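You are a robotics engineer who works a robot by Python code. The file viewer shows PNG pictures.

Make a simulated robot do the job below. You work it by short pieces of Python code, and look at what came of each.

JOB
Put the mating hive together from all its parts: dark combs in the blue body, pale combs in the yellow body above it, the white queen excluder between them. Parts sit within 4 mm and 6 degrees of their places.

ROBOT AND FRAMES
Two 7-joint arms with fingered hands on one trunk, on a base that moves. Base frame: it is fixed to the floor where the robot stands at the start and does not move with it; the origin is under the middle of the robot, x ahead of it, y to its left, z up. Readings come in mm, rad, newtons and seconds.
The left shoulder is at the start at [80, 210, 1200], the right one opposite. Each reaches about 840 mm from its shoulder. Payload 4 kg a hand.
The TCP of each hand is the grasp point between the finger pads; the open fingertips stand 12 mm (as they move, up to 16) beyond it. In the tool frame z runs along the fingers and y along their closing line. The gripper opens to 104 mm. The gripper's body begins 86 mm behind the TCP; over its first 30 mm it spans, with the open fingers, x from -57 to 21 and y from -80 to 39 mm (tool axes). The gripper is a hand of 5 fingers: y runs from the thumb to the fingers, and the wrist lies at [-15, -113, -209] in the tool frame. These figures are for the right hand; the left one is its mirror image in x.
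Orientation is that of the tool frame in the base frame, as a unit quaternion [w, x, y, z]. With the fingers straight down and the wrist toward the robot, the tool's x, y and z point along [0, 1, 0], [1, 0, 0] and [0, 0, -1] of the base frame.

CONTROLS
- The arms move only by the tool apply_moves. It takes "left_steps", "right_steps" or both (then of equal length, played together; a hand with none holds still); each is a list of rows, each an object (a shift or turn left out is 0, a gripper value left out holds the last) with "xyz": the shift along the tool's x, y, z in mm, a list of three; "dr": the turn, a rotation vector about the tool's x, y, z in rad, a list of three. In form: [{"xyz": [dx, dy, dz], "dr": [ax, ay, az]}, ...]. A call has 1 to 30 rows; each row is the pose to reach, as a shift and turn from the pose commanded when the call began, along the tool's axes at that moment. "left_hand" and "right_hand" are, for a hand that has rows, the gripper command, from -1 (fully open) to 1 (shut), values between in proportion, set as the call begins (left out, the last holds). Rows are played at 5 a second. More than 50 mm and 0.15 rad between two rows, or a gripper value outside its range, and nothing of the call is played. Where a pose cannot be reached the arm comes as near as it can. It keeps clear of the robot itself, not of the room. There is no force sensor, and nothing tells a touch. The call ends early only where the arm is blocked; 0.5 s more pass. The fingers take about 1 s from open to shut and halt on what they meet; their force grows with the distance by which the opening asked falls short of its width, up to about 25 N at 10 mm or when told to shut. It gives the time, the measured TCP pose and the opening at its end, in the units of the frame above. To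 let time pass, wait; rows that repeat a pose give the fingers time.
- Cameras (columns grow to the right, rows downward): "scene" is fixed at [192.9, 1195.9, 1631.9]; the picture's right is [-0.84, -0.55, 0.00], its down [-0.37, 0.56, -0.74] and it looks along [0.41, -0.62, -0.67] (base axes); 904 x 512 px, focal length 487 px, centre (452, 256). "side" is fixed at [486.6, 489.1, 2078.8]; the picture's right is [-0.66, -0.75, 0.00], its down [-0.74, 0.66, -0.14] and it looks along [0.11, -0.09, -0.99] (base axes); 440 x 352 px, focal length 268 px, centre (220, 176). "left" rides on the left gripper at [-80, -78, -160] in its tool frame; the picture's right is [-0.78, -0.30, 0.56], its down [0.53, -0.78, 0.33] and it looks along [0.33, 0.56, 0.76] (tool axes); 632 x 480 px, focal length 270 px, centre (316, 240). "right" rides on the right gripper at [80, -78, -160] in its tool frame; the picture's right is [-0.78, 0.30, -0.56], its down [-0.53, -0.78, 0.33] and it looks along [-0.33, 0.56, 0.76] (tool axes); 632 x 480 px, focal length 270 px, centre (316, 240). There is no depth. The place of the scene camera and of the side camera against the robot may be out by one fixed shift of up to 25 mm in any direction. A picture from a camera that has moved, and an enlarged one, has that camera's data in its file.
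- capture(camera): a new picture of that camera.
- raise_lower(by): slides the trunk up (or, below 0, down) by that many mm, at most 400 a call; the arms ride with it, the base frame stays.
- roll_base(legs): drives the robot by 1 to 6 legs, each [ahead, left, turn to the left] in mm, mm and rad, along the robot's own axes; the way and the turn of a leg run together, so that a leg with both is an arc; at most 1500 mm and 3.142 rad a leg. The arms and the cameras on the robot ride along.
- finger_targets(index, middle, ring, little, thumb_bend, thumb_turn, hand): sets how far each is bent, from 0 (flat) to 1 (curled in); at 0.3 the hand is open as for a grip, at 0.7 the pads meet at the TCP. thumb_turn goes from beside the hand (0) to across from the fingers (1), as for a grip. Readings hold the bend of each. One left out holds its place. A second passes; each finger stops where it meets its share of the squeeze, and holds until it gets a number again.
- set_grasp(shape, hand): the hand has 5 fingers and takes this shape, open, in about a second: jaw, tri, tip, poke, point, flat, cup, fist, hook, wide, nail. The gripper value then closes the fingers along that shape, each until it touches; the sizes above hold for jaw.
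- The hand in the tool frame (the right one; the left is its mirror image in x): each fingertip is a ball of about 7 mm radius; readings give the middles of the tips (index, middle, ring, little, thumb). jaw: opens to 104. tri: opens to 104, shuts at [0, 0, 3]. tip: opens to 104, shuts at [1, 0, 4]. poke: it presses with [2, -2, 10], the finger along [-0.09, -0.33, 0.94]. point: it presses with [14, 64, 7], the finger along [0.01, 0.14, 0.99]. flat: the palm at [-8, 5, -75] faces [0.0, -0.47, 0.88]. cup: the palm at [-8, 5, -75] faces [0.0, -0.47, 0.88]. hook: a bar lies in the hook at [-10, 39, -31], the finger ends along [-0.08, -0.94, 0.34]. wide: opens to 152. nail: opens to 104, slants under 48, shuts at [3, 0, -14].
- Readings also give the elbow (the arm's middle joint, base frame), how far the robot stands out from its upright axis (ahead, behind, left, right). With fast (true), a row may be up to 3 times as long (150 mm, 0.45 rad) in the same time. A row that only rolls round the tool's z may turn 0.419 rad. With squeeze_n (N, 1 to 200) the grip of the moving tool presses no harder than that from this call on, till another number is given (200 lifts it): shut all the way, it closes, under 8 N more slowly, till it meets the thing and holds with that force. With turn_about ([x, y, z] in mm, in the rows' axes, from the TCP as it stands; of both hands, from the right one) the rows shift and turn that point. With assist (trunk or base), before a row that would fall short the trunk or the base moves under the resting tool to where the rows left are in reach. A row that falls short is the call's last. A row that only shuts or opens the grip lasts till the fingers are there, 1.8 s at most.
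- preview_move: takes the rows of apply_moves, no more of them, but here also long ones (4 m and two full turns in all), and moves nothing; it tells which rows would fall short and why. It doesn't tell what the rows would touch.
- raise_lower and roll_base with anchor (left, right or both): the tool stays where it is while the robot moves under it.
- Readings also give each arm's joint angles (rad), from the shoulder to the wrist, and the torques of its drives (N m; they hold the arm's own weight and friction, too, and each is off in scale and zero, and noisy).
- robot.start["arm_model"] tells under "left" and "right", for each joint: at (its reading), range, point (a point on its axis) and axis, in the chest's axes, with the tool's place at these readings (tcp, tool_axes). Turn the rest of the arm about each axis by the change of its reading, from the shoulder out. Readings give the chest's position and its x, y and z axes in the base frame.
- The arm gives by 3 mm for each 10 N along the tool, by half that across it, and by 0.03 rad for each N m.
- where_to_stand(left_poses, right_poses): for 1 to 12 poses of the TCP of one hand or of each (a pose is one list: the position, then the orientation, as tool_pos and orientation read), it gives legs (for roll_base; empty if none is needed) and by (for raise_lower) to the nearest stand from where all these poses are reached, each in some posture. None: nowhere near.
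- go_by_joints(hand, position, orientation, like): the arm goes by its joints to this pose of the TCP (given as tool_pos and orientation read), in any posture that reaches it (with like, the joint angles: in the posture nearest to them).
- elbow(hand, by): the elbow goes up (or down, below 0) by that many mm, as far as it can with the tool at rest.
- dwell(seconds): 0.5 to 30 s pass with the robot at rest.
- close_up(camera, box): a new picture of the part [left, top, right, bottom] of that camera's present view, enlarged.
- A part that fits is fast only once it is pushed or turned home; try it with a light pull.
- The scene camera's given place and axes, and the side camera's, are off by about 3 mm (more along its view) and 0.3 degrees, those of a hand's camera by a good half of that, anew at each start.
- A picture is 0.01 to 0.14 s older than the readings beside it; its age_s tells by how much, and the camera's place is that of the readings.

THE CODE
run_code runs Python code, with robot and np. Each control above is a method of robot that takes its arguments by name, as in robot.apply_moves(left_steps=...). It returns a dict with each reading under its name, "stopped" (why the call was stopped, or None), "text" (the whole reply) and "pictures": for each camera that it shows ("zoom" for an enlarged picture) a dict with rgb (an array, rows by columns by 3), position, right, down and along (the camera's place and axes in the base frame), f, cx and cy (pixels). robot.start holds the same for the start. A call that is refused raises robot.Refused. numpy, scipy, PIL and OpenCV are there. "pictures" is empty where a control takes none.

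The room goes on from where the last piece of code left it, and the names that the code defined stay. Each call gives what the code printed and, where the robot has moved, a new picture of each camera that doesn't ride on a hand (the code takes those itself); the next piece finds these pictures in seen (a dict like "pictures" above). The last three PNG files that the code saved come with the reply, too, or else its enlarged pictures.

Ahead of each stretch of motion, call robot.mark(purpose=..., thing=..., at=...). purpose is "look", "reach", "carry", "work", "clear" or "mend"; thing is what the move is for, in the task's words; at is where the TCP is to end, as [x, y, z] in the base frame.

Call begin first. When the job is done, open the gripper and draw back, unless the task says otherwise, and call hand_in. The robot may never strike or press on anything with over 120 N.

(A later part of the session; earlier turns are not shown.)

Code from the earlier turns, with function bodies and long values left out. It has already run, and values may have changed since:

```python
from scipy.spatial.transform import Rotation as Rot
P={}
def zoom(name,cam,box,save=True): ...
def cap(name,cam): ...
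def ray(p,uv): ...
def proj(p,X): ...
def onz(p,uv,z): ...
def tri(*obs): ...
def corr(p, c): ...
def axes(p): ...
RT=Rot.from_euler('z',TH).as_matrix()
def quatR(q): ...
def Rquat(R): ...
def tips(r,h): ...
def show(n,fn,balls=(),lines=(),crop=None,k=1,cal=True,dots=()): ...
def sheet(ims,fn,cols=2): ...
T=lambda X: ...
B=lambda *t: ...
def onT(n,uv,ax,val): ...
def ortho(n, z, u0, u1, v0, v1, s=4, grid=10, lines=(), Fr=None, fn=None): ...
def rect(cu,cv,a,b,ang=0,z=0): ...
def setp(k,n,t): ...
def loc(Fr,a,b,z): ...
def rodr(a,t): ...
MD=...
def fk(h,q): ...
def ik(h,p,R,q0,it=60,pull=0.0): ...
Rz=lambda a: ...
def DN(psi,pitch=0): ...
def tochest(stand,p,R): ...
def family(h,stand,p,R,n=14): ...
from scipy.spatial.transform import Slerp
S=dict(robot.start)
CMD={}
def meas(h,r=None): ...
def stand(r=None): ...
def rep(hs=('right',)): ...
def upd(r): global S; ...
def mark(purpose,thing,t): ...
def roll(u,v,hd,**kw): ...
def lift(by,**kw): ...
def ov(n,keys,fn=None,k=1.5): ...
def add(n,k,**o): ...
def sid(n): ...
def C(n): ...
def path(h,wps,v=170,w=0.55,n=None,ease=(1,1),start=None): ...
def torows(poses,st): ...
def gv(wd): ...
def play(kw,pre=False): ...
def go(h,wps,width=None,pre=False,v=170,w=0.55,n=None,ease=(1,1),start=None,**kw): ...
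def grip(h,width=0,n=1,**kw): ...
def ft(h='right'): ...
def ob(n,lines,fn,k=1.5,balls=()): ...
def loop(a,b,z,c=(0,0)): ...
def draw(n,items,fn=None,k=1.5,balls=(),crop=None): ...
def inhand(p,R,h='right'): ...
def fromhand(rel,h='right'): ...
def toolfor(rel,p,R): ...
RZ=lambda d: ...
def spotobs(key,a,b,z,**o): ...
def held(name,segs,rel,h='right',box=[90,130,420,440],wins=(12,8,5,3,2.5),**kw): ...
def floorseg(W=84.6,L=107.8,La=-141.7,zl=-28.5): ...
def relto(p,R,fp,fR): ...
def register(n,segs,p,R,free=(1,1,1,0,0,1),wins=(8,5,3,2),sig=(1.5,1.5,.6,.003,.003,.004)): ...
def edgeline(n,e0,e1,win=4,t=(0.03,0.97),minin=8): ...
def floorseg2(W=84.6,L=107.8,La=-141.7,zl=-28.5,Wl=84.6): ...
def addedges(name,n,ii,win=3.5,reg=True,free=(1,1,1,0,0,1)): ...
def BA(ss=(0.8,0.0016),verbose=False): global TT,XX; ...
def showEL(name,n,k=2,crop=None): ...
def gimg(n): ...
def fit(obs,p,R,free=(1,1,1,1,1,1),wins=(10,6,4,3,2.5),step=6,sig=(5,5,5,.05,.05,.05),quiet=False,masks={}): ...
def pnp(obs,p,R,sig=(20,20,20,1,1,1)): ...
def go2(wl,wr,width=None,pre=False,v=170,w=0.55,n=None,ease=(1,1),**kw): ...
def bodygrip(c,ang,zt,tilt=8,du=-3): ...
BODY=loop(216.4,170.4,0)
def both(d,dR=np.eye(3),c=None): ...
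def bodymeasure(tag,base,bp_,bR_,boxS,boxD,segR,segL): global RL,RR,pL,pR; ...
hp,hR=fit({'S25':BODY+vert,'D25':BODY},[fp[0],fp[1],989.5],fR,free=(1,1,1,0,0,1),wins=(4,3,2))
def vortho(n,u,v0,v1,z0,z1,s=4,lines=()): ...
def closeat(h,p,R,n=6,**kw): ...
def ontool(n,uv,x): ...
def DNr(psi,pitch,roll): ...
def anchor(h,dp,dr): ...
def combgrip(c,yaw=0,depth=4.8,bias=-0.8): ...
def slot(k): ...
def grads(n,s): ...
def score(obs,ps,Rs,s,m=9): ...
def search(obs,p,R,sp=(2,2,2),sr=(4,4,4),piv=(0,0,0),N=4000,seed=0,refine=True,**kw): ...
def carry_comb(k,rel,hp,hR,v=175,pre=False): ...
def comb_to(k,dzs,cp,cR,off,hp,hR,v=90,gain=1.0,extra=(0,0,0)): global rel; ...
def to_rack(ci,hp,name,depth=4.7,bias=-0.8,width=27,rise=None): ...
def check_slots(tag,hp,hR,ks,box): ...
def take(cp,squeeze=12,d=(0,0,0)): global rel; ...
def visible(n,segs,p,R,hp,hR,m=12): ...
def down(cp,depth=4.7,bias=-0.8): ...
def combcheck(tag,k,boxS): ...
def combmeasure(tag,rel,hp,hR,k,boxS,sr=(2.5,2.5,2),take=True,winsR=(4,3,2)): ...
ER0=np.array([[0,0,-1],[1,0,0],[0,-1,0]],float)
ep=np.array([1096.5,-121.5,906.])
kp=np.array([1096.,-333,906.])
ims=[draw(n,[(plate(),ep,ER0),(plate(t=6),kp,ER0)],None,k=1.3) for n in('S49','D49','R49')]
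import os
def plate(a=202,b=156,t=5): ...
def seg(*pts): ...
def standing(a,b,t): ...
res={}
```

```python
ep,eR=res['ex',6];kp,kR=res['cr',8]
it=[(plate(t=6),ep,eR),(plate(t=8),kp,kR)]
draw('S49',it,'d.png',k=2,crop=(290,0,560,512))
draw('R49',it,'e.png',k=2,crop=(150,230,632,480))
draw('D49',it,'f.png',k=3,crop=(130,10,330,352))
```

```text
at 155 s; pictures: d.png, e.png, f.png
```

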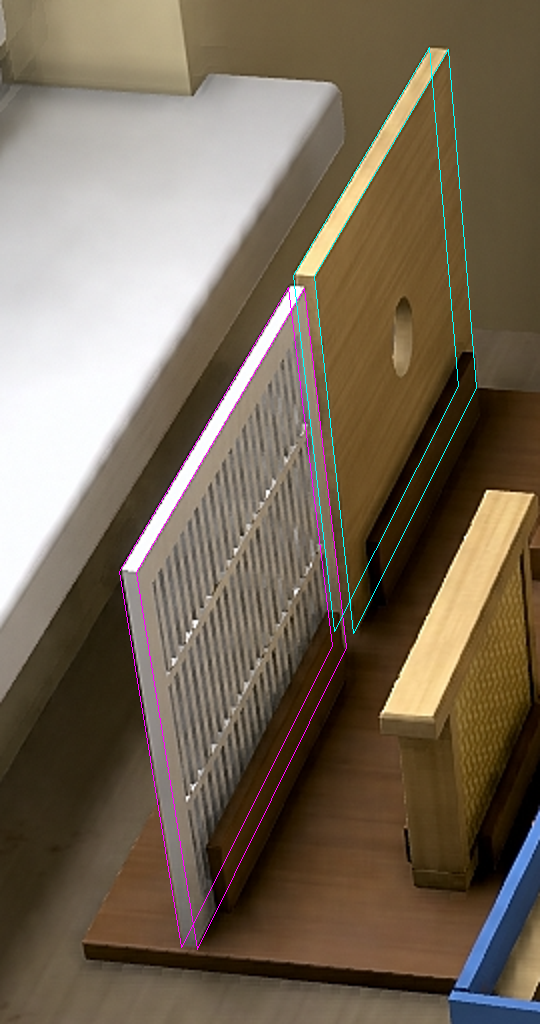

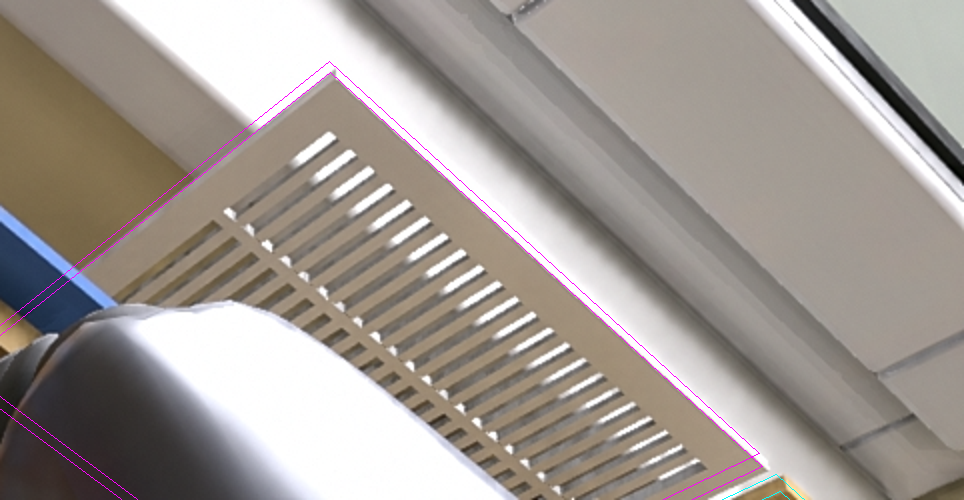

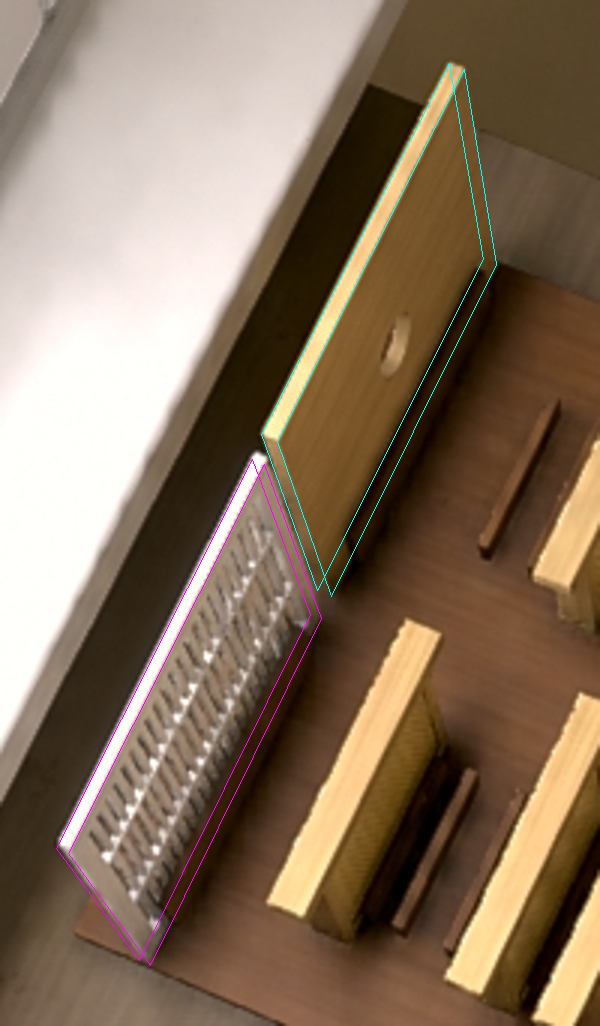

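```python
top,left,right,ends=standing(202,156,6)
obs={'S49':top+left+right+ends,'D49':top+left+right+ends,'R49':top[:1]+left[:1]+right}
ep,eR=fit(obs,[1095.8,-121.0,906.3],ER0,free=(1,1,0,0,0,1),wins=(3,2,1.5),sig=(1,1,1,.01,.01,.01))
def plategrip(a=15,depth=4.0,t=6,x=0):
    """tool pose in the plate's frame"""
    c,s=np.cos(np.radians(a)),np.sin(np.radians(a))
    R=np.array([[c,-s,0],[0,0,-1],[s,c,0]],float).T
    return np.array([x,-78+depth,-t/2]),R
def toolon(pp,pR,g): return pp+pR@g[0],pR@g[1]
def RX(d): return Rot.from_euler('x',d,degrees=True).as_matrix()
def RY(d): return Rot.from_euler('y',d,degrees=True).as_matrix()
def platepose(hp,hR,over=33,tilt=5.4,dz=0,t=6):
    """plate (origin: middle of its top face) with its far lower edge dz over the wall tops"""
    R=hR@RX(-tilt);far=hp+hR@[0,78-over,-12+dz];return far-R@[0,78,-t],R
def boxd(q,lo,hi): 
    d=np.maximum(np.array(lo)-q,q-np.array(hi));return np.where((d>0).any(-1),np.linalg.norm(np.maximum(d,0),axis=-1),d.max(-1))
def clearances(poses,g,obst,t=6):
    pts=np.array([[a,b,-t/2] for a in np.linspace(-101,101,21) for b in np.linspace(-78,78,17)]);pts=(pts-g[0])@g[1]
    hand=np.array([[x,y,z] for x in(-58,-15,24) for y,z in((50,-30),(50,-70),(40,-129),(-60,-70),(-80,-100),(25,5),(-15,5))]+[[80,-78,-160],[100,-90,-170]])
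    out={}
    for (p0,R0),(p1,R1) in zip(poses[:-1],poses[1:]):
        sl=Slerp([0,1],Rot.from_matrix([R0,R1]))
        for s in(0.33,0.66,1):
            p=p0+s*(p1-p0);R=sl(s).as_matrix()
            for nm,(lo,hi) in obst.items():
                for w,X in(('plate',pts),('hand',hand)): out[w,nm]=min(out.get((w,nm),1e9),round(float(boxd(p+X@R.T,lo,hi).min()),1))
    return out
OB={'hive':([711,25,820],[936,206,989]),'combs':([824,-410,820],[1029,-48,916.5]),'crown':([1095,-435,820],[1105,-232,984.5]),'sill':([1174,-900,880],[1400,900,925]),'wall':([1270,-900,800],[1500,900,2000])}
g=plategrip();pk=toolon(ep,ER0,g);print(pk)
pl=toolon(*platepose(hp,hR,33,7,45),g);print(pl)
sl=Slerp([0,1],Rot.from_matrix([pk[1],pl[1]]))
wps=[(pk[0]+[0,0,42],pk[1]),(pk[0]+[-12,8,104],pk[1]),(np.array([985,-95,1112.]),sl(0.42).as_matrix()),(np.array([870,-30,1090.]),sl(0.86).as_matrix()),pl]
poses,_=path('right',wps,v=170,w=0.55,start=pk);print(len(poses),clearances([pk]+poses,g,OB))
for w_ in [pk]+wps:
    f=family('right',stand(),*w_);print(np.round(w_[0]),len(f),f and (round(f[0][0],2),np.round(f[0][1],2).tolist(),np.round(f[0][2])))
tp,tR=meas('right')
go('right',[(tp+[0,0,40],tR),(pk[0]+[0,0,40],pk[1]),pk]+wps,pre=True,v=1000,w=1.5,n=30)
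```

```text
fit p [1096.7 -120.6  906.3] yaw,pitch,roll [ 89.95   0.   -90.  ] d [0.9 0.4 0. ] n 292 in 0.83 med 0.28
(array([1099.692, -120.591,  980.3  ]), array([[ 0.   ,  1.   ,  0.   ],
       [ 0.966,  0.   ,  0.259],
       [ 0.259,  0.   , -0.966]]))
(array([ 818.868,    9.808, 1043.524]), array([[ 0.953, -0.006,  0.303],
       [-0.301, -0.122,  0.946],
       [ 0.032, -0.993, -0.118]]))
24 {('plate', 'hive'): 12.3, ('hand', 'hive'): 27.3, ('plate', 'combs'): 20.0, ('hand', 'combs'): 74.4, ('plate', 'crown'): 10.4, ('hand', 'crown'): 57.6, ('plate', 'sill'): 74.3, ('hand', 'sill'): 64.0, ('plate', 'wall'): 170.3, ('hand', 'wall'): 120.3}
[1100. -121.  980.] 14 (np.float64(0.53), [0.37, 1.01, -0.39, 0.56, 0.52, -0.87, 0.12], array([ 688., -226., 1170.]))
[1100. -121. 1022.] 14 (np.float64(0.63), [0.36, 1.02, -0.34, 0.66, 0.46, -0.99, 0.15], array([ 691., -225., 1175.]))
[1088. -113. 1084.] 14 (np.float64(0.8), [0.34, 1.04, -0.26, 0.84, 0.37, -1.19, 0.2], array([ 695., -218., 1178.]))
[ 985.  -95. 1112.] 14 (np.float64(0.6), [-0.3, 1.56, 1.71, 1.21, -1.09, -1.38, 0.09], array([ 689.,  -16., 1348.]))
[ 870.  -30. 1090.] 14 (np.float64(0.38), [-0.54, 1.53, 1.92, 1.68, -0.9, -1.63, 0.61], array([ 642.,   35., 1342.]))
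[ 819.   10. 1044.] 12 (np.float64(0.53), [1.12, 1.32, -2.03, 1.81, -1.65, 0.42, -0.42], array([ 624., -427., 1282.]))
rows 30
every row is in reach
right fingertips at the last pose, as now bent (base frame): [[748.0, 350.0, 1023.0], [731.0, 348.0, 1024.0], [715.0, 343.0, 1022.0], [702.0, 328.0, 1022.0], [740.0, 353.0, 1063.0]]
at 155 s; pictures: scene, side
```

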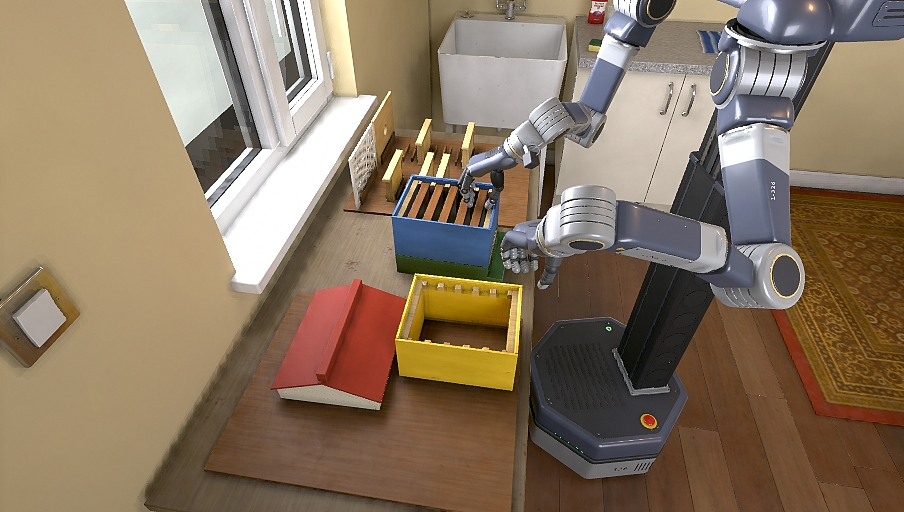

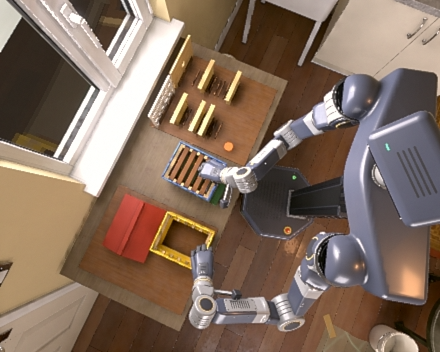

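```python
print(MD['right']['rng'])
def track(h,poses,st=None,q=None,every=3,pull=0.0):
    st=stand() if st is None else st;q=np.array(S[h+'_joint angles']) if q is None else q;lo,hi=MD[h]['rng'].T
    for i,(p,R) in enumerate(poses):
        pc,Rc=tochest(st,p,R);q,e,er,ps=ik(h,pc,Rc,q,50,pull=pull)
        if i%every==0 or i==len(poses)-1: print(i,np.round(p),np.round(q,2).tolist(),'m',round(float(np.min(np.minimum(q-lo,hi-q))),2),'e',round(e,1),np.round(Rz(np.radians(st[2]))@ps[3]+[st[0],st[1],st[3]]))
    return q
print([k for k in S if 'joint' in k])
pl=toolon(*platepose(hp,hR,33,7,55),g);sl=Slerp([0,1],Rot.from_matrix([pk[1],pl[1]]))
wps=[(pk[0]+[0,0,42],pk[1]),(pk[0]+[-12,8,104],pk[1]),(np.array([990,-100,1125.]),sl(0.45).as_matrix()),(np.array([875,-35,1104.]),sl(0.88).as_matrix()),pl]
poses,_=path('right',wps,v=170,w=0.55,start=pk);print(len(poses),clearances([pk]+poses,g,OB))
p0,_=path('right',[(tp+[0,0,40],tR),(pk[0]+[0,0,40],pk[1]),pk])
lay=toolon(*platepose(hp,hR),g)
push=(lay[0]+[0,30,-5],hR@RX(-25)@g[1])
p1,_=path('right',[lay,push],start=pl)
q=track('right',p0+poses+p1)
```

```text
[[-1.867  1.867]
 [-1.152  2.164]
 [-2.566  2.566]
 [ 0.035  2.566]
 [-2.862  2.862]
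 [-2.007  2.007]
 [-3.002  3.002]]
['left_joint angles', 'left_joint torques', 'right_joint angles', 'right_joint torques', "right joints allow a turn about the tool's z of"]
24 {('plate', 'hive'): 29.4, ('hand', 'hive'): 36.2, ('plate', 'combs'): 25.3, ('hand', 'combs'): 74.5, ('plate', 'crown'): 10.4, ('hand', 'crown'): 57.6, ('plate', 'sill'): 74.3, ('hand', 'sill'): 64.1, ('plate', 'wall'): 170.3, ('hand', 'wall'): 120.3}
0 [ 753.  120. 1008.] [-0.27, 0.39, -0.63, 1.69, -0.43, -1.66, 1.08] m 0.35 e 0.0 [ 537. -153. 1063.]
3 [ 812.   79. 1031.] [-0.1, 0.41, -0.53, 1.74, -0.29, -1.57, 0.87] m 0.43 e 0.0 [ 547. -165. 1065.]
6 [ 892.   23. 1030.] [0.08, 0.48, -0.42, 1.62, -0.11, -1.42, 0.66] m 0.58 e 0.0 [ 568. -179. 1072.]
9 [ 972.  -32. 1029.] [0.21, 0.62, -0.33, 1.39, 0.07, -1.29, 0.46] m 0.72 e 0.0 [ 606. -191. 1091.]
12 [1051.  -87. 1026.] [0.29, 0.83, -0.26, 1.02, 0.24, -1.14, 0.27] m 0.87 e 0.0 [ 654. -204. 1130.]
15 [1100. -121.  992.] [0.31, 1.0, -0.2, 0.59, 0.38, -0.92, 0.07] m 0.56 e 0.0 [ 687. -210. 1167.]
18 [1099. -120. 1030.] [0.32, 1.02, -0.21, 0.68, 0.37, -1.03, 0.11] m 0.65 e 0.0 [ 691. -212. 1173.]
21 [1076. -110. 1096.] [0.32, 1.05, -0.18, 0.87, 0.34, -1.28, 0.3] m 0.72 e 0.0 [ 696. -212. 1180.]
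24 [1044. -106. 1115.] [0.32, 1.03, -0.11, 0.98, 0.35, -1.49, 0.57] m 0.52 e 0.0 [ 693. -210. 1175.]
27 [1006. -103. 1124.] [0.32, 0.96, -0.02, 1.12, 0.37, -1.67, 0.84] m 0.34 e 0.0 [ 681. -206. 1158.]
30 [ 968.  -93. 1124.] [0.28, 0.86, 0.08, 1.27, 0.41, -1.81, 1.12] m 0.2 e 0.0 [ 661. -196. 1136.]
33 [ 928.  -71. 1118.] [0.21, 0.72, 0.19, 1.44, 0.46, -1.89, 1.42] m 0.12 e 0.0 [ 630. -179. 1109.]
36 [ 882.  -40. 1106.] [0.07, 0.53, 0.31, 1.65, 0.55, -1.9, 1.76] m 0.11 e 0.0 [ 579. -161. 1079.]
39 [ 826.    4. 1061.] [-0.12, 0.22, 0.37, 1.81, 0.66, -1.68, 2.04] m 0.33 e 0.0 [ 489. -168. 1050.]
42 [ 819.    9. 1009.] [-0.15, 0.11, 0.37, 1.73, 0.72, -1.5, 1.97] m 0.51 e 0.0 [ 457. -180. 1046.]
45 [819.  25. 990.] [-0.23, 0.16, 0.28, 1.74, 0.44, -1.52, 2.1] m 0.49 e 0.0 [ 470. -174. 1047.]
47 [819.  39. 989.] [-0.27, 0.21, 0.23, 1.73, 0.31, -1.57, 2.18] m 0.44 e 0.0 [ 483. -166. 1049.]
at 155 s; pictures: none, as the robot has not moved
```

```python
tp,tR=meas('right');mark('reach','queen excluder',pk[0])
wp=[(tp+[0,0,30],tR),(np.array([830,70,1036.]),Slerp([0,1],Rot.from_matrix([tR,pk[1]]))(0.25).as_matrix()),(pk[0]+[-25,15,48],pk[1]),(pk[0]+[0,0,28],pk[1])]
go('right',wp,width=30,v=200,w=0.6);rep(['right'])
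zoom('R50','right',[60,70,420,450]);zoom('S50','scene',[335,85,425,220])
e2,e2R=fit({'R50':top+left[:1]+ends[:1]},ep,eR,free=(1,1,1,0,0,1),wins=(6,4,3,2),sig=(2,2,1,.01,.01,.01))
draw('R50',[(plate(t=6),e2,e2R)],'d.png',k=1.5,balls=list(tips(S,'right')));draw('S50',[(plate(t=6),ep,eR)],'e.png',k=1.5,balls=list(tips(S,'right')),crop=(250,0,650,512))
print(np.round((tips(S,'right')@RT-e2)@e2R+[0,78,3],1).tolist())
```

```text
rows 14
t 158.8 stopped None stand [ 317.3   -8.4   14.9 1347.5]
  right [1100.8 -123.6 1008. ] x [0.004 0.967 0.255] y [ 1.    -0.003 -0.007] z [-0.006  0.255 -0.967] w 27.6 
    q [0.325, 1.0, -0.185, 0.649, 0.368, -0.983, 0.079] elbow [ 686.5 -209.9 1167.9]
    meas-cmd [ 1.8 -3.5  0.2] [-0.002  0.002 -0.003]
fit p [1095.7 -119.8  906.2] yaw,pitch,roll [ 89.98   0.   -90.  ] d [-1.   0.8 -0.1] n 71 in 0.93 med 0.26
[[3.0, -21.1, -23.0], [-12.7, -17.3, -24.3], [-30.5, -16.0, -23.8], [-47.5, -24.2, -26.7], [-3.6, -21.0, 20.7]]
at 159 s; pictures: scene, side, d.png, e.png
```

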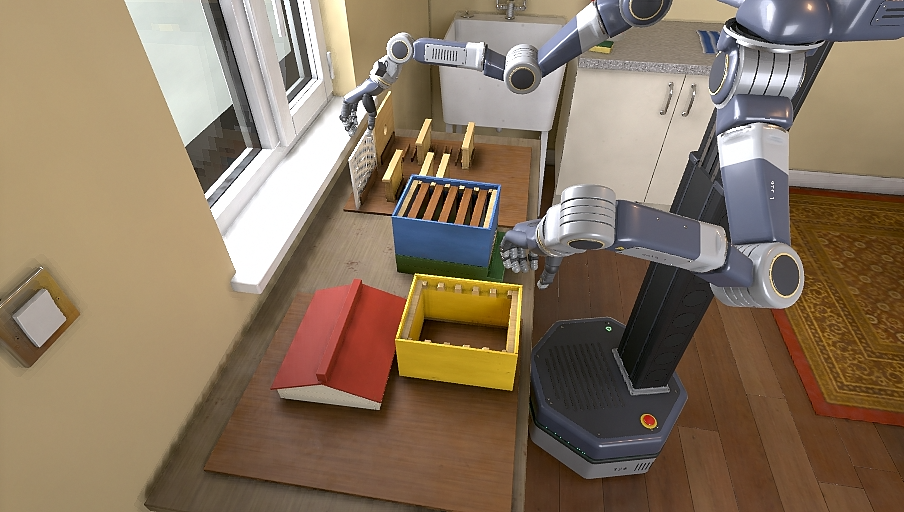

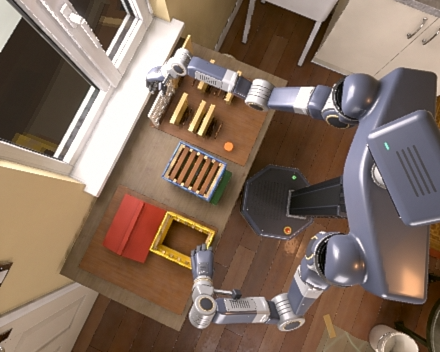

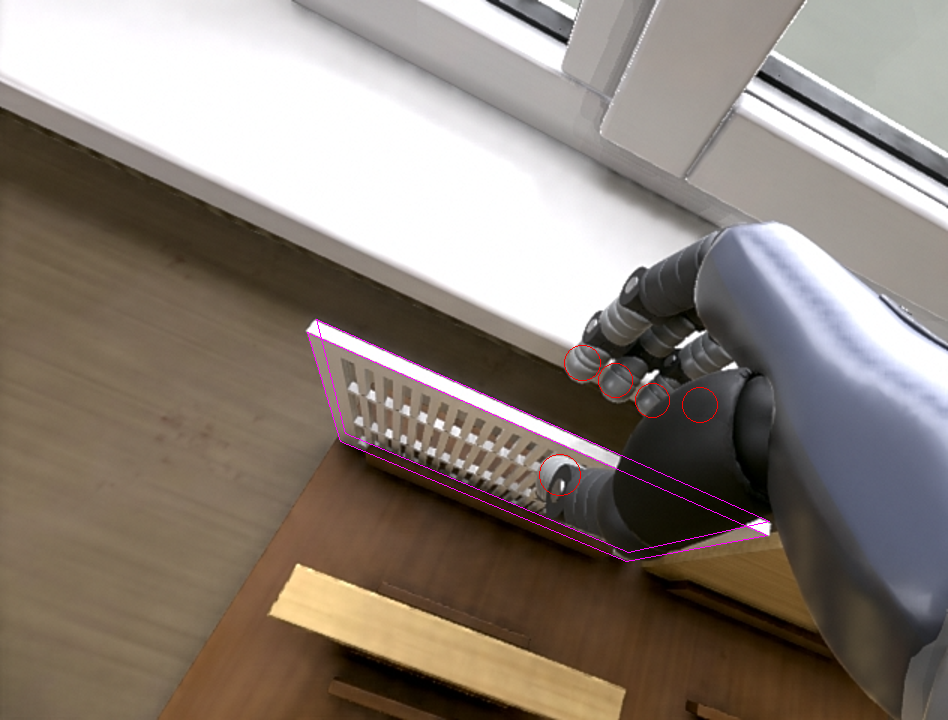

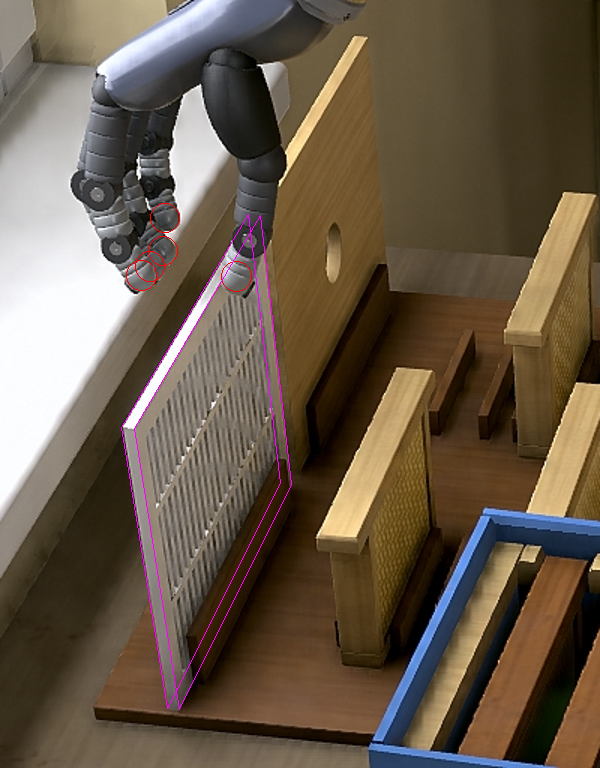

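```python
pk=toolon(e2,ER0,g)
go('right',[(pk[0]+[0.3,0.5,0.2],CMD['right'][1])],v=60,start=CMD['right']);rep(['right'])
print(np.round(meas('right')[0]-pk[0],1),np.round((tips(S,'right')@RT-e2)@e2R+[0,78,3],1).tolist())
```

```text
rows 4
t 160.0 stopped None stand [ 317.3   -8.4   14.9 1347.5]
  right [1099.5 -121.3  980.7] x [0.004 0.967 0.255] y [ 1.    -0.003 -0.007] z [-0.006  0.255 -0.967] w 27.6 
    q [0.314, 0.983, -0.18, 0.588, 0.375, -0.908, 0.056] elbow [ 681.4 -207.6 1161.3]
    meas-cmd [ 0.5 -2.   0.3] [-0.002  0.002 -0.003]
[ 0.8 -1.5  0.5] [[5.4, 6.2, -21.7], [-10.4, 10.0, -23.0], [-28.1, 11.3, -22.4], [-45.1, 3.1, -25.4], [-1.2, 6.3, 22.1]]
at 160 s; pictures: scene, side
```

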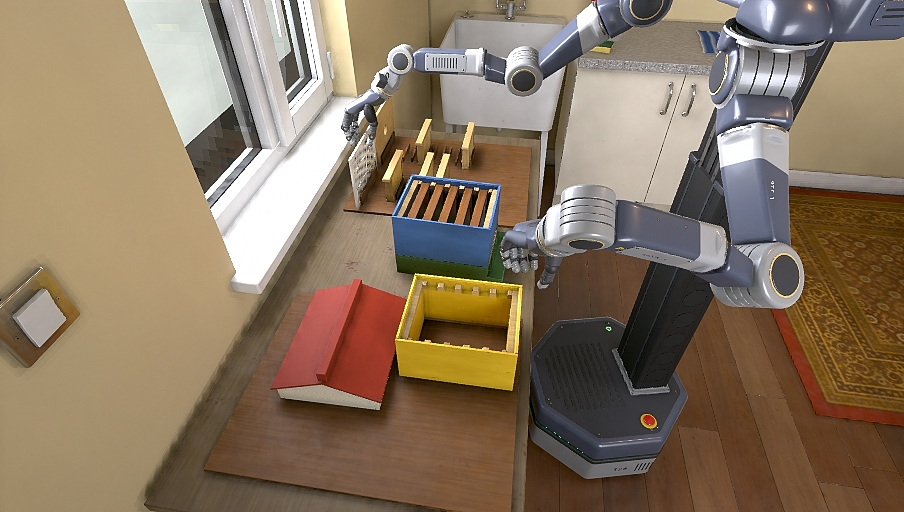

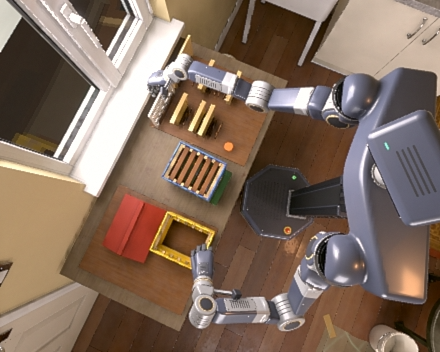

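```python
grip('right',n=5,squeeze_n=25);rep(['right'])
zoom('R51','right',[60,70,420,450]);zoom('S51','scene',[335,85,425,220])
e3,e3R=fit({'R51':top+left[:1]+ends[:1],'S51':top+left},e2,ER0,wins=(5,3,2),sig=(2,1,1,.02,.02,.02))
rel=inhand(e3,e3R)
draw('R51',[(plate(t=6),e3,e3R)],'d.png',k=1.5,balls=list(tips(S,'right')));draw('S51',[(plate(t=6),e3,e3R)],'e.png',k=1.5,crop=(250,0,650,512))
print(np.round((tips(S,'right')@RT-e3)@e3R+[0,78,3],1).tolist(),S['right_joint torques'])
```

```text
t 162.0 stopped None stand [ 317.3   -8.4   14.9 1347.5]
  right [1099.3 -121.3  980.9] x [-0.003  0.967  0.255] y [ 1.     0.004 -0.003] z [-0.004  0.255 -0.967] w 0.0 
    q [0.316, 0.983, -0.18, 0.586, 0.38, -0.909, 0.045] elbow [ 681.4 -207.6 1161.3]
    meas-cmd [ 0.3 -2.   0.5] [-0.003 -0.002  0.004]
fit p [1095.2 -119.3  906.3] yaw,pitch,roll [ 89.6    0.39 -90.77] d [-0.5  0.5  0.1] n 190 in 0.75 med 0.55
[[4.3, 5.3, -5.9], [-13.1, 9.3, -7.3], [-28.9, 10.5, -6.9], [-46.6, 4.2, -6.8], [-1.8, 6.6, 7.0]] [0.0, 16.86, 1.43, 5.64, 0.25, 0.7, 0.21]
at 162 s; pictures: scene, side, d.png, e.png
```

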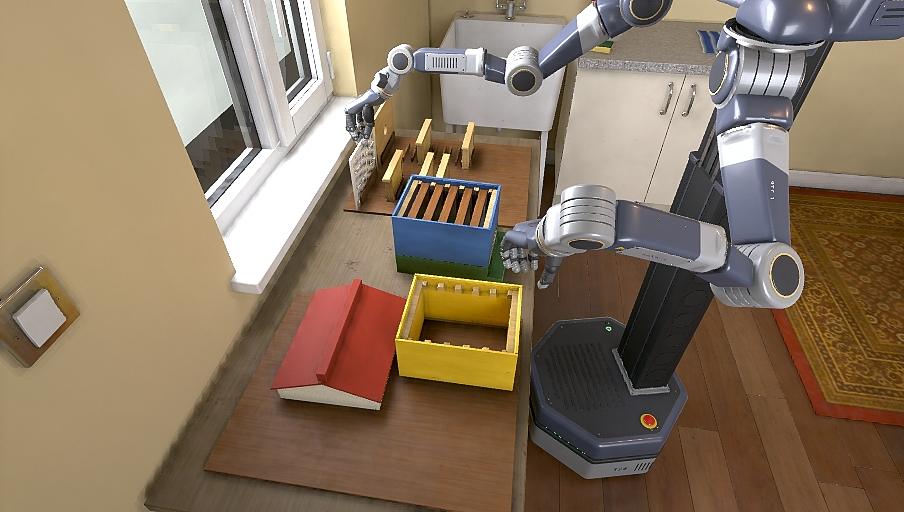

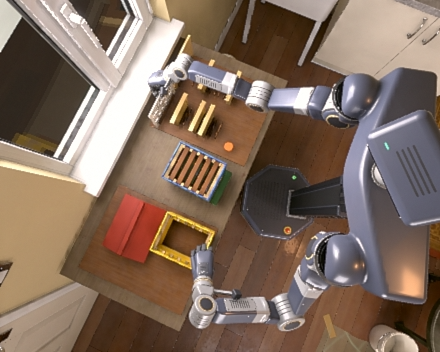

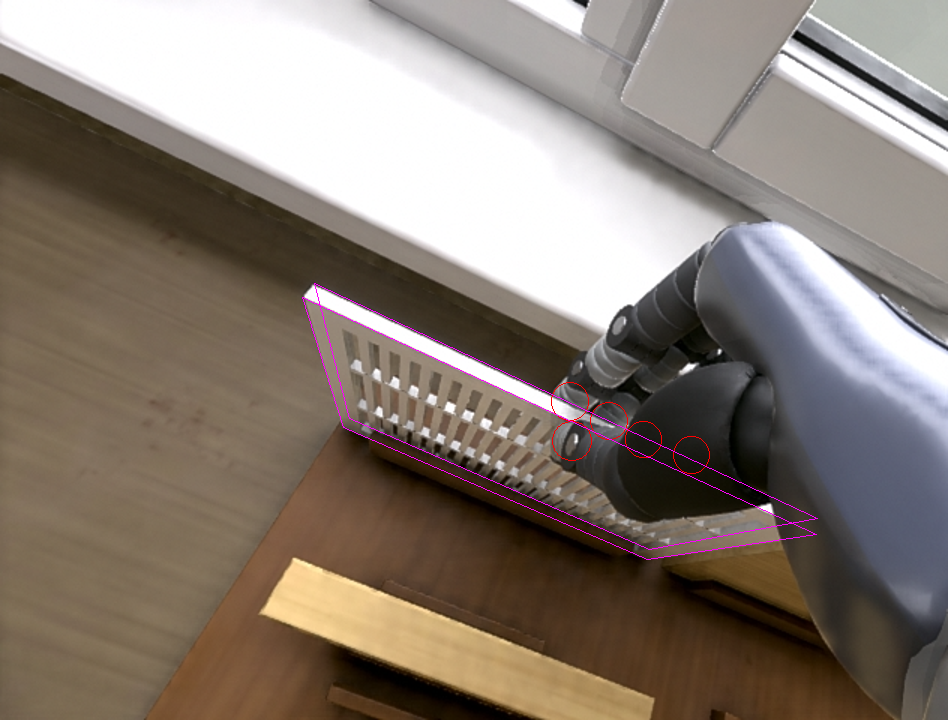

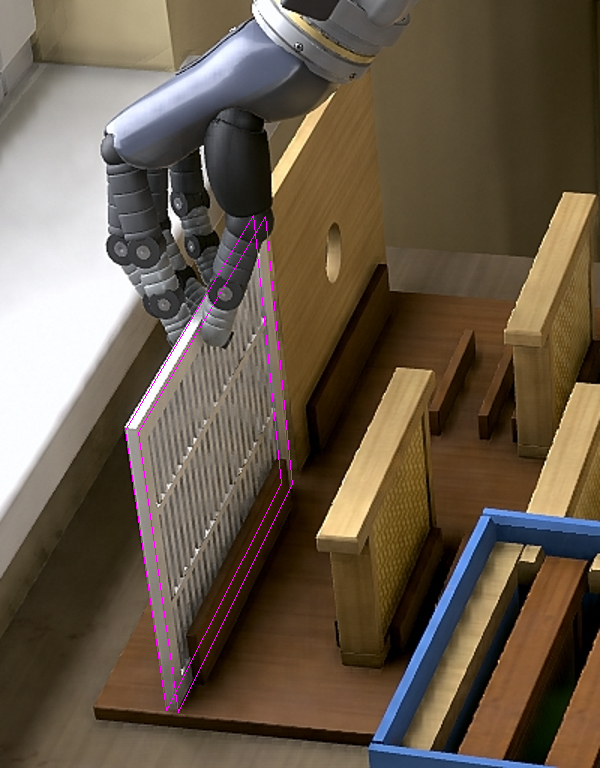

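```python
tp,tR=meas('right');mark('carry','queen excluder',lay[0])
go('right',[(tp+[0,0,42],tR),(tp+[-4,6,106],tR)],v=130);rep(['right'])
zoom('R52','right',[60,70,420,450]);zoom('S52','scene',[315,55,425,200])
p,R=fromhand(rel)
bot=seg([101,78,0],[-101,78,0])
e3,e3R=search({'R52':top+left[:1]+ends[:1],'S52':top+left+bot},p,R,sp=(1,1,1),sr=(2,6,3),piv=(0,-71,-3))
draw('R52',[(plate(t=6),e3,e3R)],'d.png',k=1.5,balls=list(tips(S,'right')));draw('S52',[(plate(t=6),e3,e3R)],'e.png',k=1.5,crop=(250,0,650,512))
print(np.round((tips(S,'right')@RT-e3)@e3R+[0,78,3],1).tolist(),S['right_joint torques'])
```

```text
rows 6
t 163.7 stopped None stand [ 317.3   -8.4   14.9 1347.1]
  right [1094.  -114.8 1085.3] x [0.004 0.967 0.255] y [ 1.    -0.003 -0.004] z [-0.003  0.255 -0.967] w 0.0 
    q [0.333, 1.063, -0.218, 0.805, 0.36, -1.183, 0.171] elbow [ 696.1 -214.7 1183.9]
    meas-cmd [-1.3 -1.2 -1.1] [-0.003 -0.001 -0.003]
fit p [1086.3 -114.7 1012.9] yaw,pitch,roll [ 82.91   2.72 -87.04] d [ 0.1 -0.   0.2] n 195 in 0.9 med 0.38
[[5.9, 8.0, -5.4], [-11.2, 11.6, -7.1], [-29.7, 13.9, -8.6], [-46.3, 4.8, -8.6], [-1.7, 8.5, 7.2]] [0.08, 17.33, 2.11, 6.11, 0.29, 0.84, -0.01]
at 164 s; pictures: scene, side, d.png, e.png
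```

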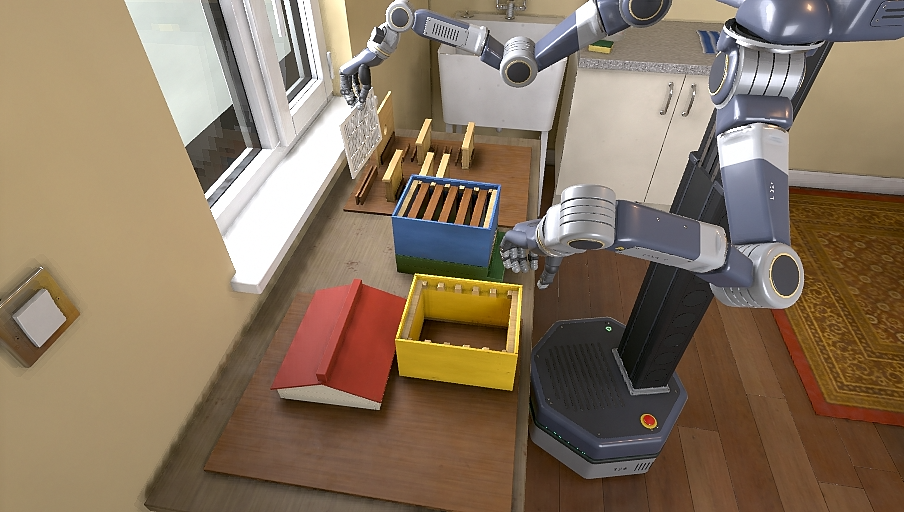

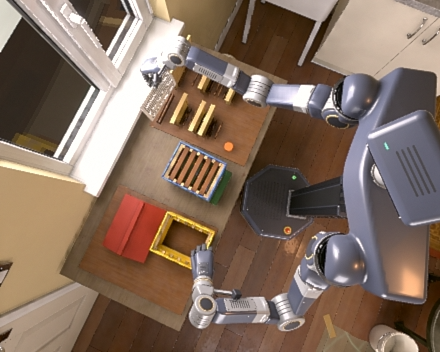

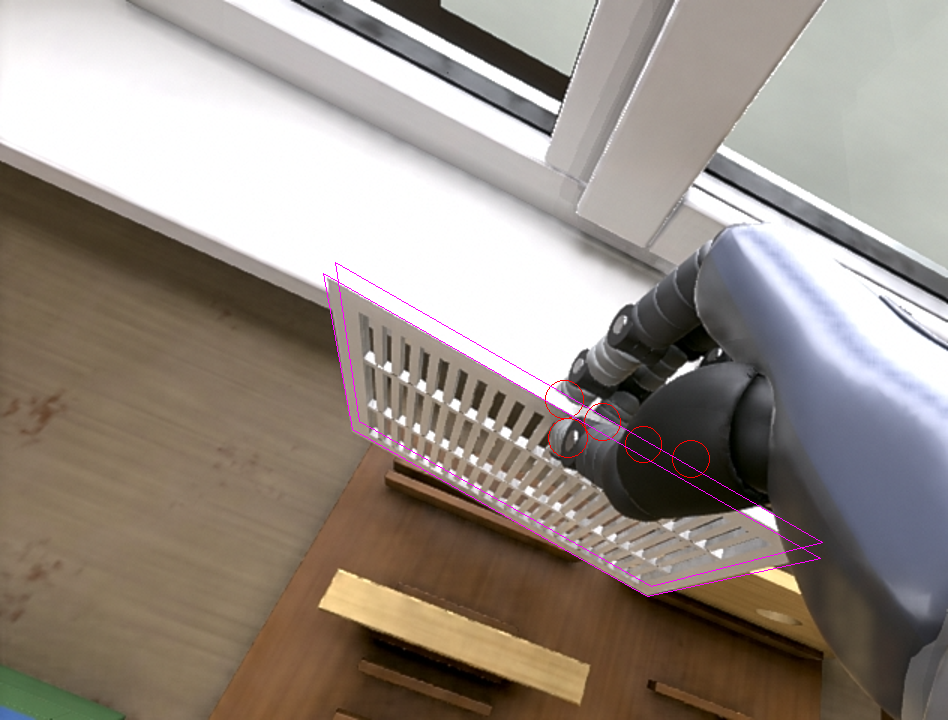

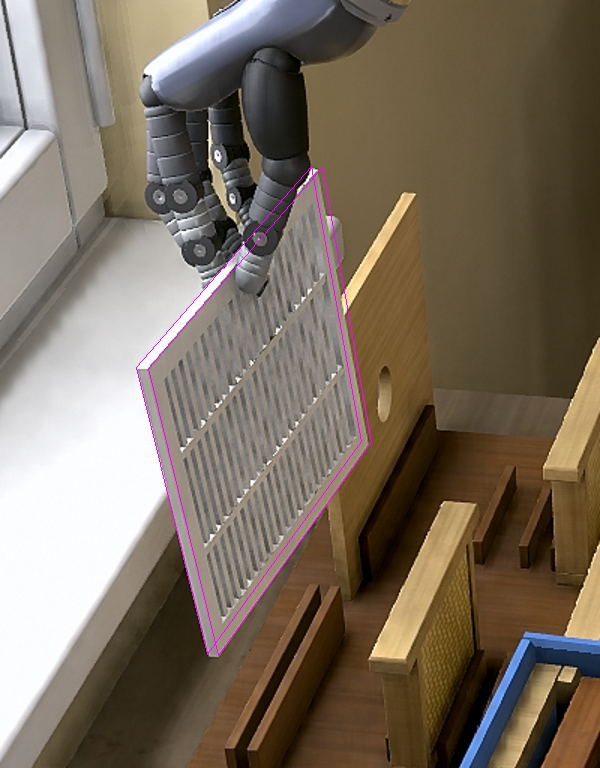

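```python
rel=inhand(e3,e3R)
def inv(r): return -r[1].T@r[0],r[1].T
g2=inv(rel);print(g2)
tp,tR=meas('right')
pl=toolon(*platepose(hp,hR,36,6,55),g2);sl=Slerp([0,1],Rot.from_matrix([tR,pl[1]]))
wps=[(np.array([1050,-108,1110.]),sl(0.16).as_matrix()),(np.array([985,-92,1118.]),sl(0.50).as_matrix()),(np.array([880,-35,1098.]),sl(0.88).as_matrix()),pl]
poses,_=path('right',wps,v=150,w=0.5);print(len(poses),clearances([(tp,tR)]+poses,g2,OB))
q=track('right',poses)
go('right',wps,v=150,w=0.5,pre=True)
```

```text
(array([ -2.567, -72.702,  -3.848]), array([[ 0.947,  0.12 ,  0.298],
       [-0.294, -0.053,  0.954],
       [ 0.131, -0.991, -0.015]]))
23 {('plate', 'hive'): 28.3, ('hand', 'hive'): 26.5, ('plate', 'combs'): 31.2, ('hand', 'combs'): 92.5, ('plate', 'crown'): 29.7, ('hand', 'crown'): 103.7, ('plate', 'sill'): 79.6, ('hand', 'sill'): 153.0, ('plate', 'wall'): 165.1, ('hand', 'wall'): 127.5}
0 [1087. -114. 1090.] [0.33, 1.05, -0.21, 0.83, 0.35, -1.22, 0.22] m 0.79 e 0.0 [ 697. -214. 1182.]
3 [1048. -108. 1110.] [0.33, 1.0, -0.15, 1.01, 0.35, -1.43, 0.48] m 0.58 e 0.0 [ 687. -213. 1168.]
6 [1021. -102. 1115.] [0.32, 0.94, -0.07, 1.11, 0.37, -1.56, 0.71] m 0.45 e 0.0 [ 677. -209. 1155.]
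9 [ 995.  -95. 1118.] [0.31, 0.88, 0.01, 1.21, 0.4, -1.66, 0.94] m 0.34 e 0.0 [ 664. -202. 1140.]
12 [ 962.  -83. 1117.] [0.26, 0.77, 0.1, 1.36, 0.43, -1.75, 1.19] m 0.26 e 0.0 [ 641. -191. 1118.]
15 [ 924.  -61. 1110.] [0.18, 0.62, 0.19, 1.54, 0.49, -1.79, 1.47] m 0.22 e 0.0 [ 604. -177. 1092.]
18 [ 878.  -34. 1097.] [0.06, 0.42, 0.27, 1.74, 0.57, -1.75, 1.77] m 0.26 e 0.0 [ 548. -167. 1065.]
21 [ 823.    3. 1056.] [-0.08, 0.12, 0.28, 1.88, 0.64, -1.52, 2.0] m 0.49 e 0.0 [ 461. -182. 1047.]
22 [ 816.    8. 1050.] [-0.1, 0.08, 0.27, 1.89, 0.64, -1.48, 2.03] m 0.53 e 0.0 [ 451. -186. 1047.]
rows 23
every row is in reach
right fingertips at the last pose, as now bent (base frame): [[748.0, 350.0, 1046.0], [731.0, 347.0, 1044.0], [714.0, 342.0, 1043.0], [701.0, 328.0, 1044.0], [741.0, 349.0, 1059.0]]
at 164 s; pictures: scene, side
```

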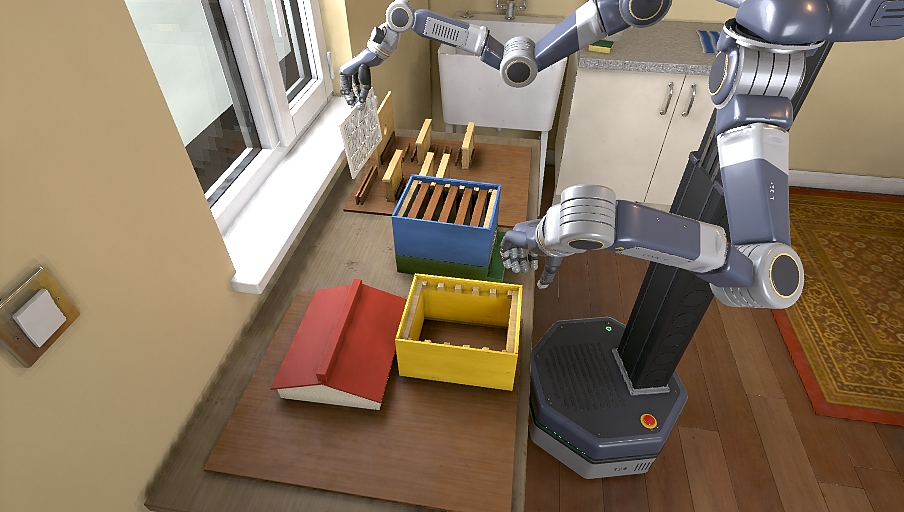

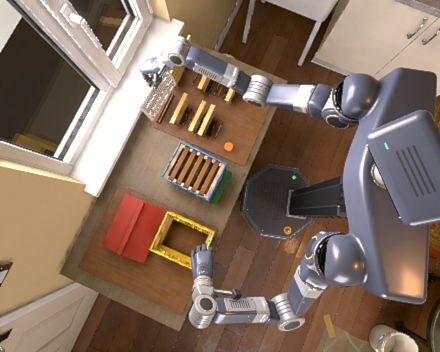

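```python
go('right',wps,v=150,w=0.5);rep(['right'])
def platepics(tag,hp,boxS,boxD):
    cap('R'+tag,'right');zoom('S'+tag,'scene',boxS);zoom('D'+tag,'side',boxD)
    c=cap('Lfull','left');q=proj(c,B(hp+[0,-10,15]));zoom('L'+tag,'left',[max(0,q[0]-100),max(0,q[1]-80),q[0]+100,q[1]+70])
platepics('53',hp,[380,135,530,245],[150,125,240,205])
p,R=fromhand(rel)
ims=[draw(n+'53',[(plate(t=6),p,R),(BODY,hp,hR)],None,k=1.0) for n in 'RSLD']
sheet(ims,'a.png',2)
print(np.round((tips(S,'right')@RT-p)@R+[0,78,3],1).tolist(),S['right_joint torques'])
```

```text
rows 23
t 169.3 stopped None stand [ 317.3   -8.4   14.9 1346.4]
  right [ 816.3    7.2 1051.7] x [ 0.934 -0.32   0.161] y [ 0.115 -0.157 -0.981] z [ 0.339  0.934 -0.11 ] w 0.0 
    q [-0.108, 0.086, 0.293, 1.899, 0.654, -1.491, 2.016] elbow [ 447.7 -179.8 1045.1]
    meas-cmd [-0.8 -1.   0.1] [ 0.001 -0.003 -0.001]
[[6.0, 7.9, -5.0], [-10.8, 11.7, -8.6], [-29.7, 13.9, -8.6], [-46.8, 6.6, -8.0], [-2.4, 9.1, 6.9]] [-0.36, 7.18, 0.56, 4.99, 0.88, 0.69, -0.01]
at 169 s; pictures: scene, side, a.png
```

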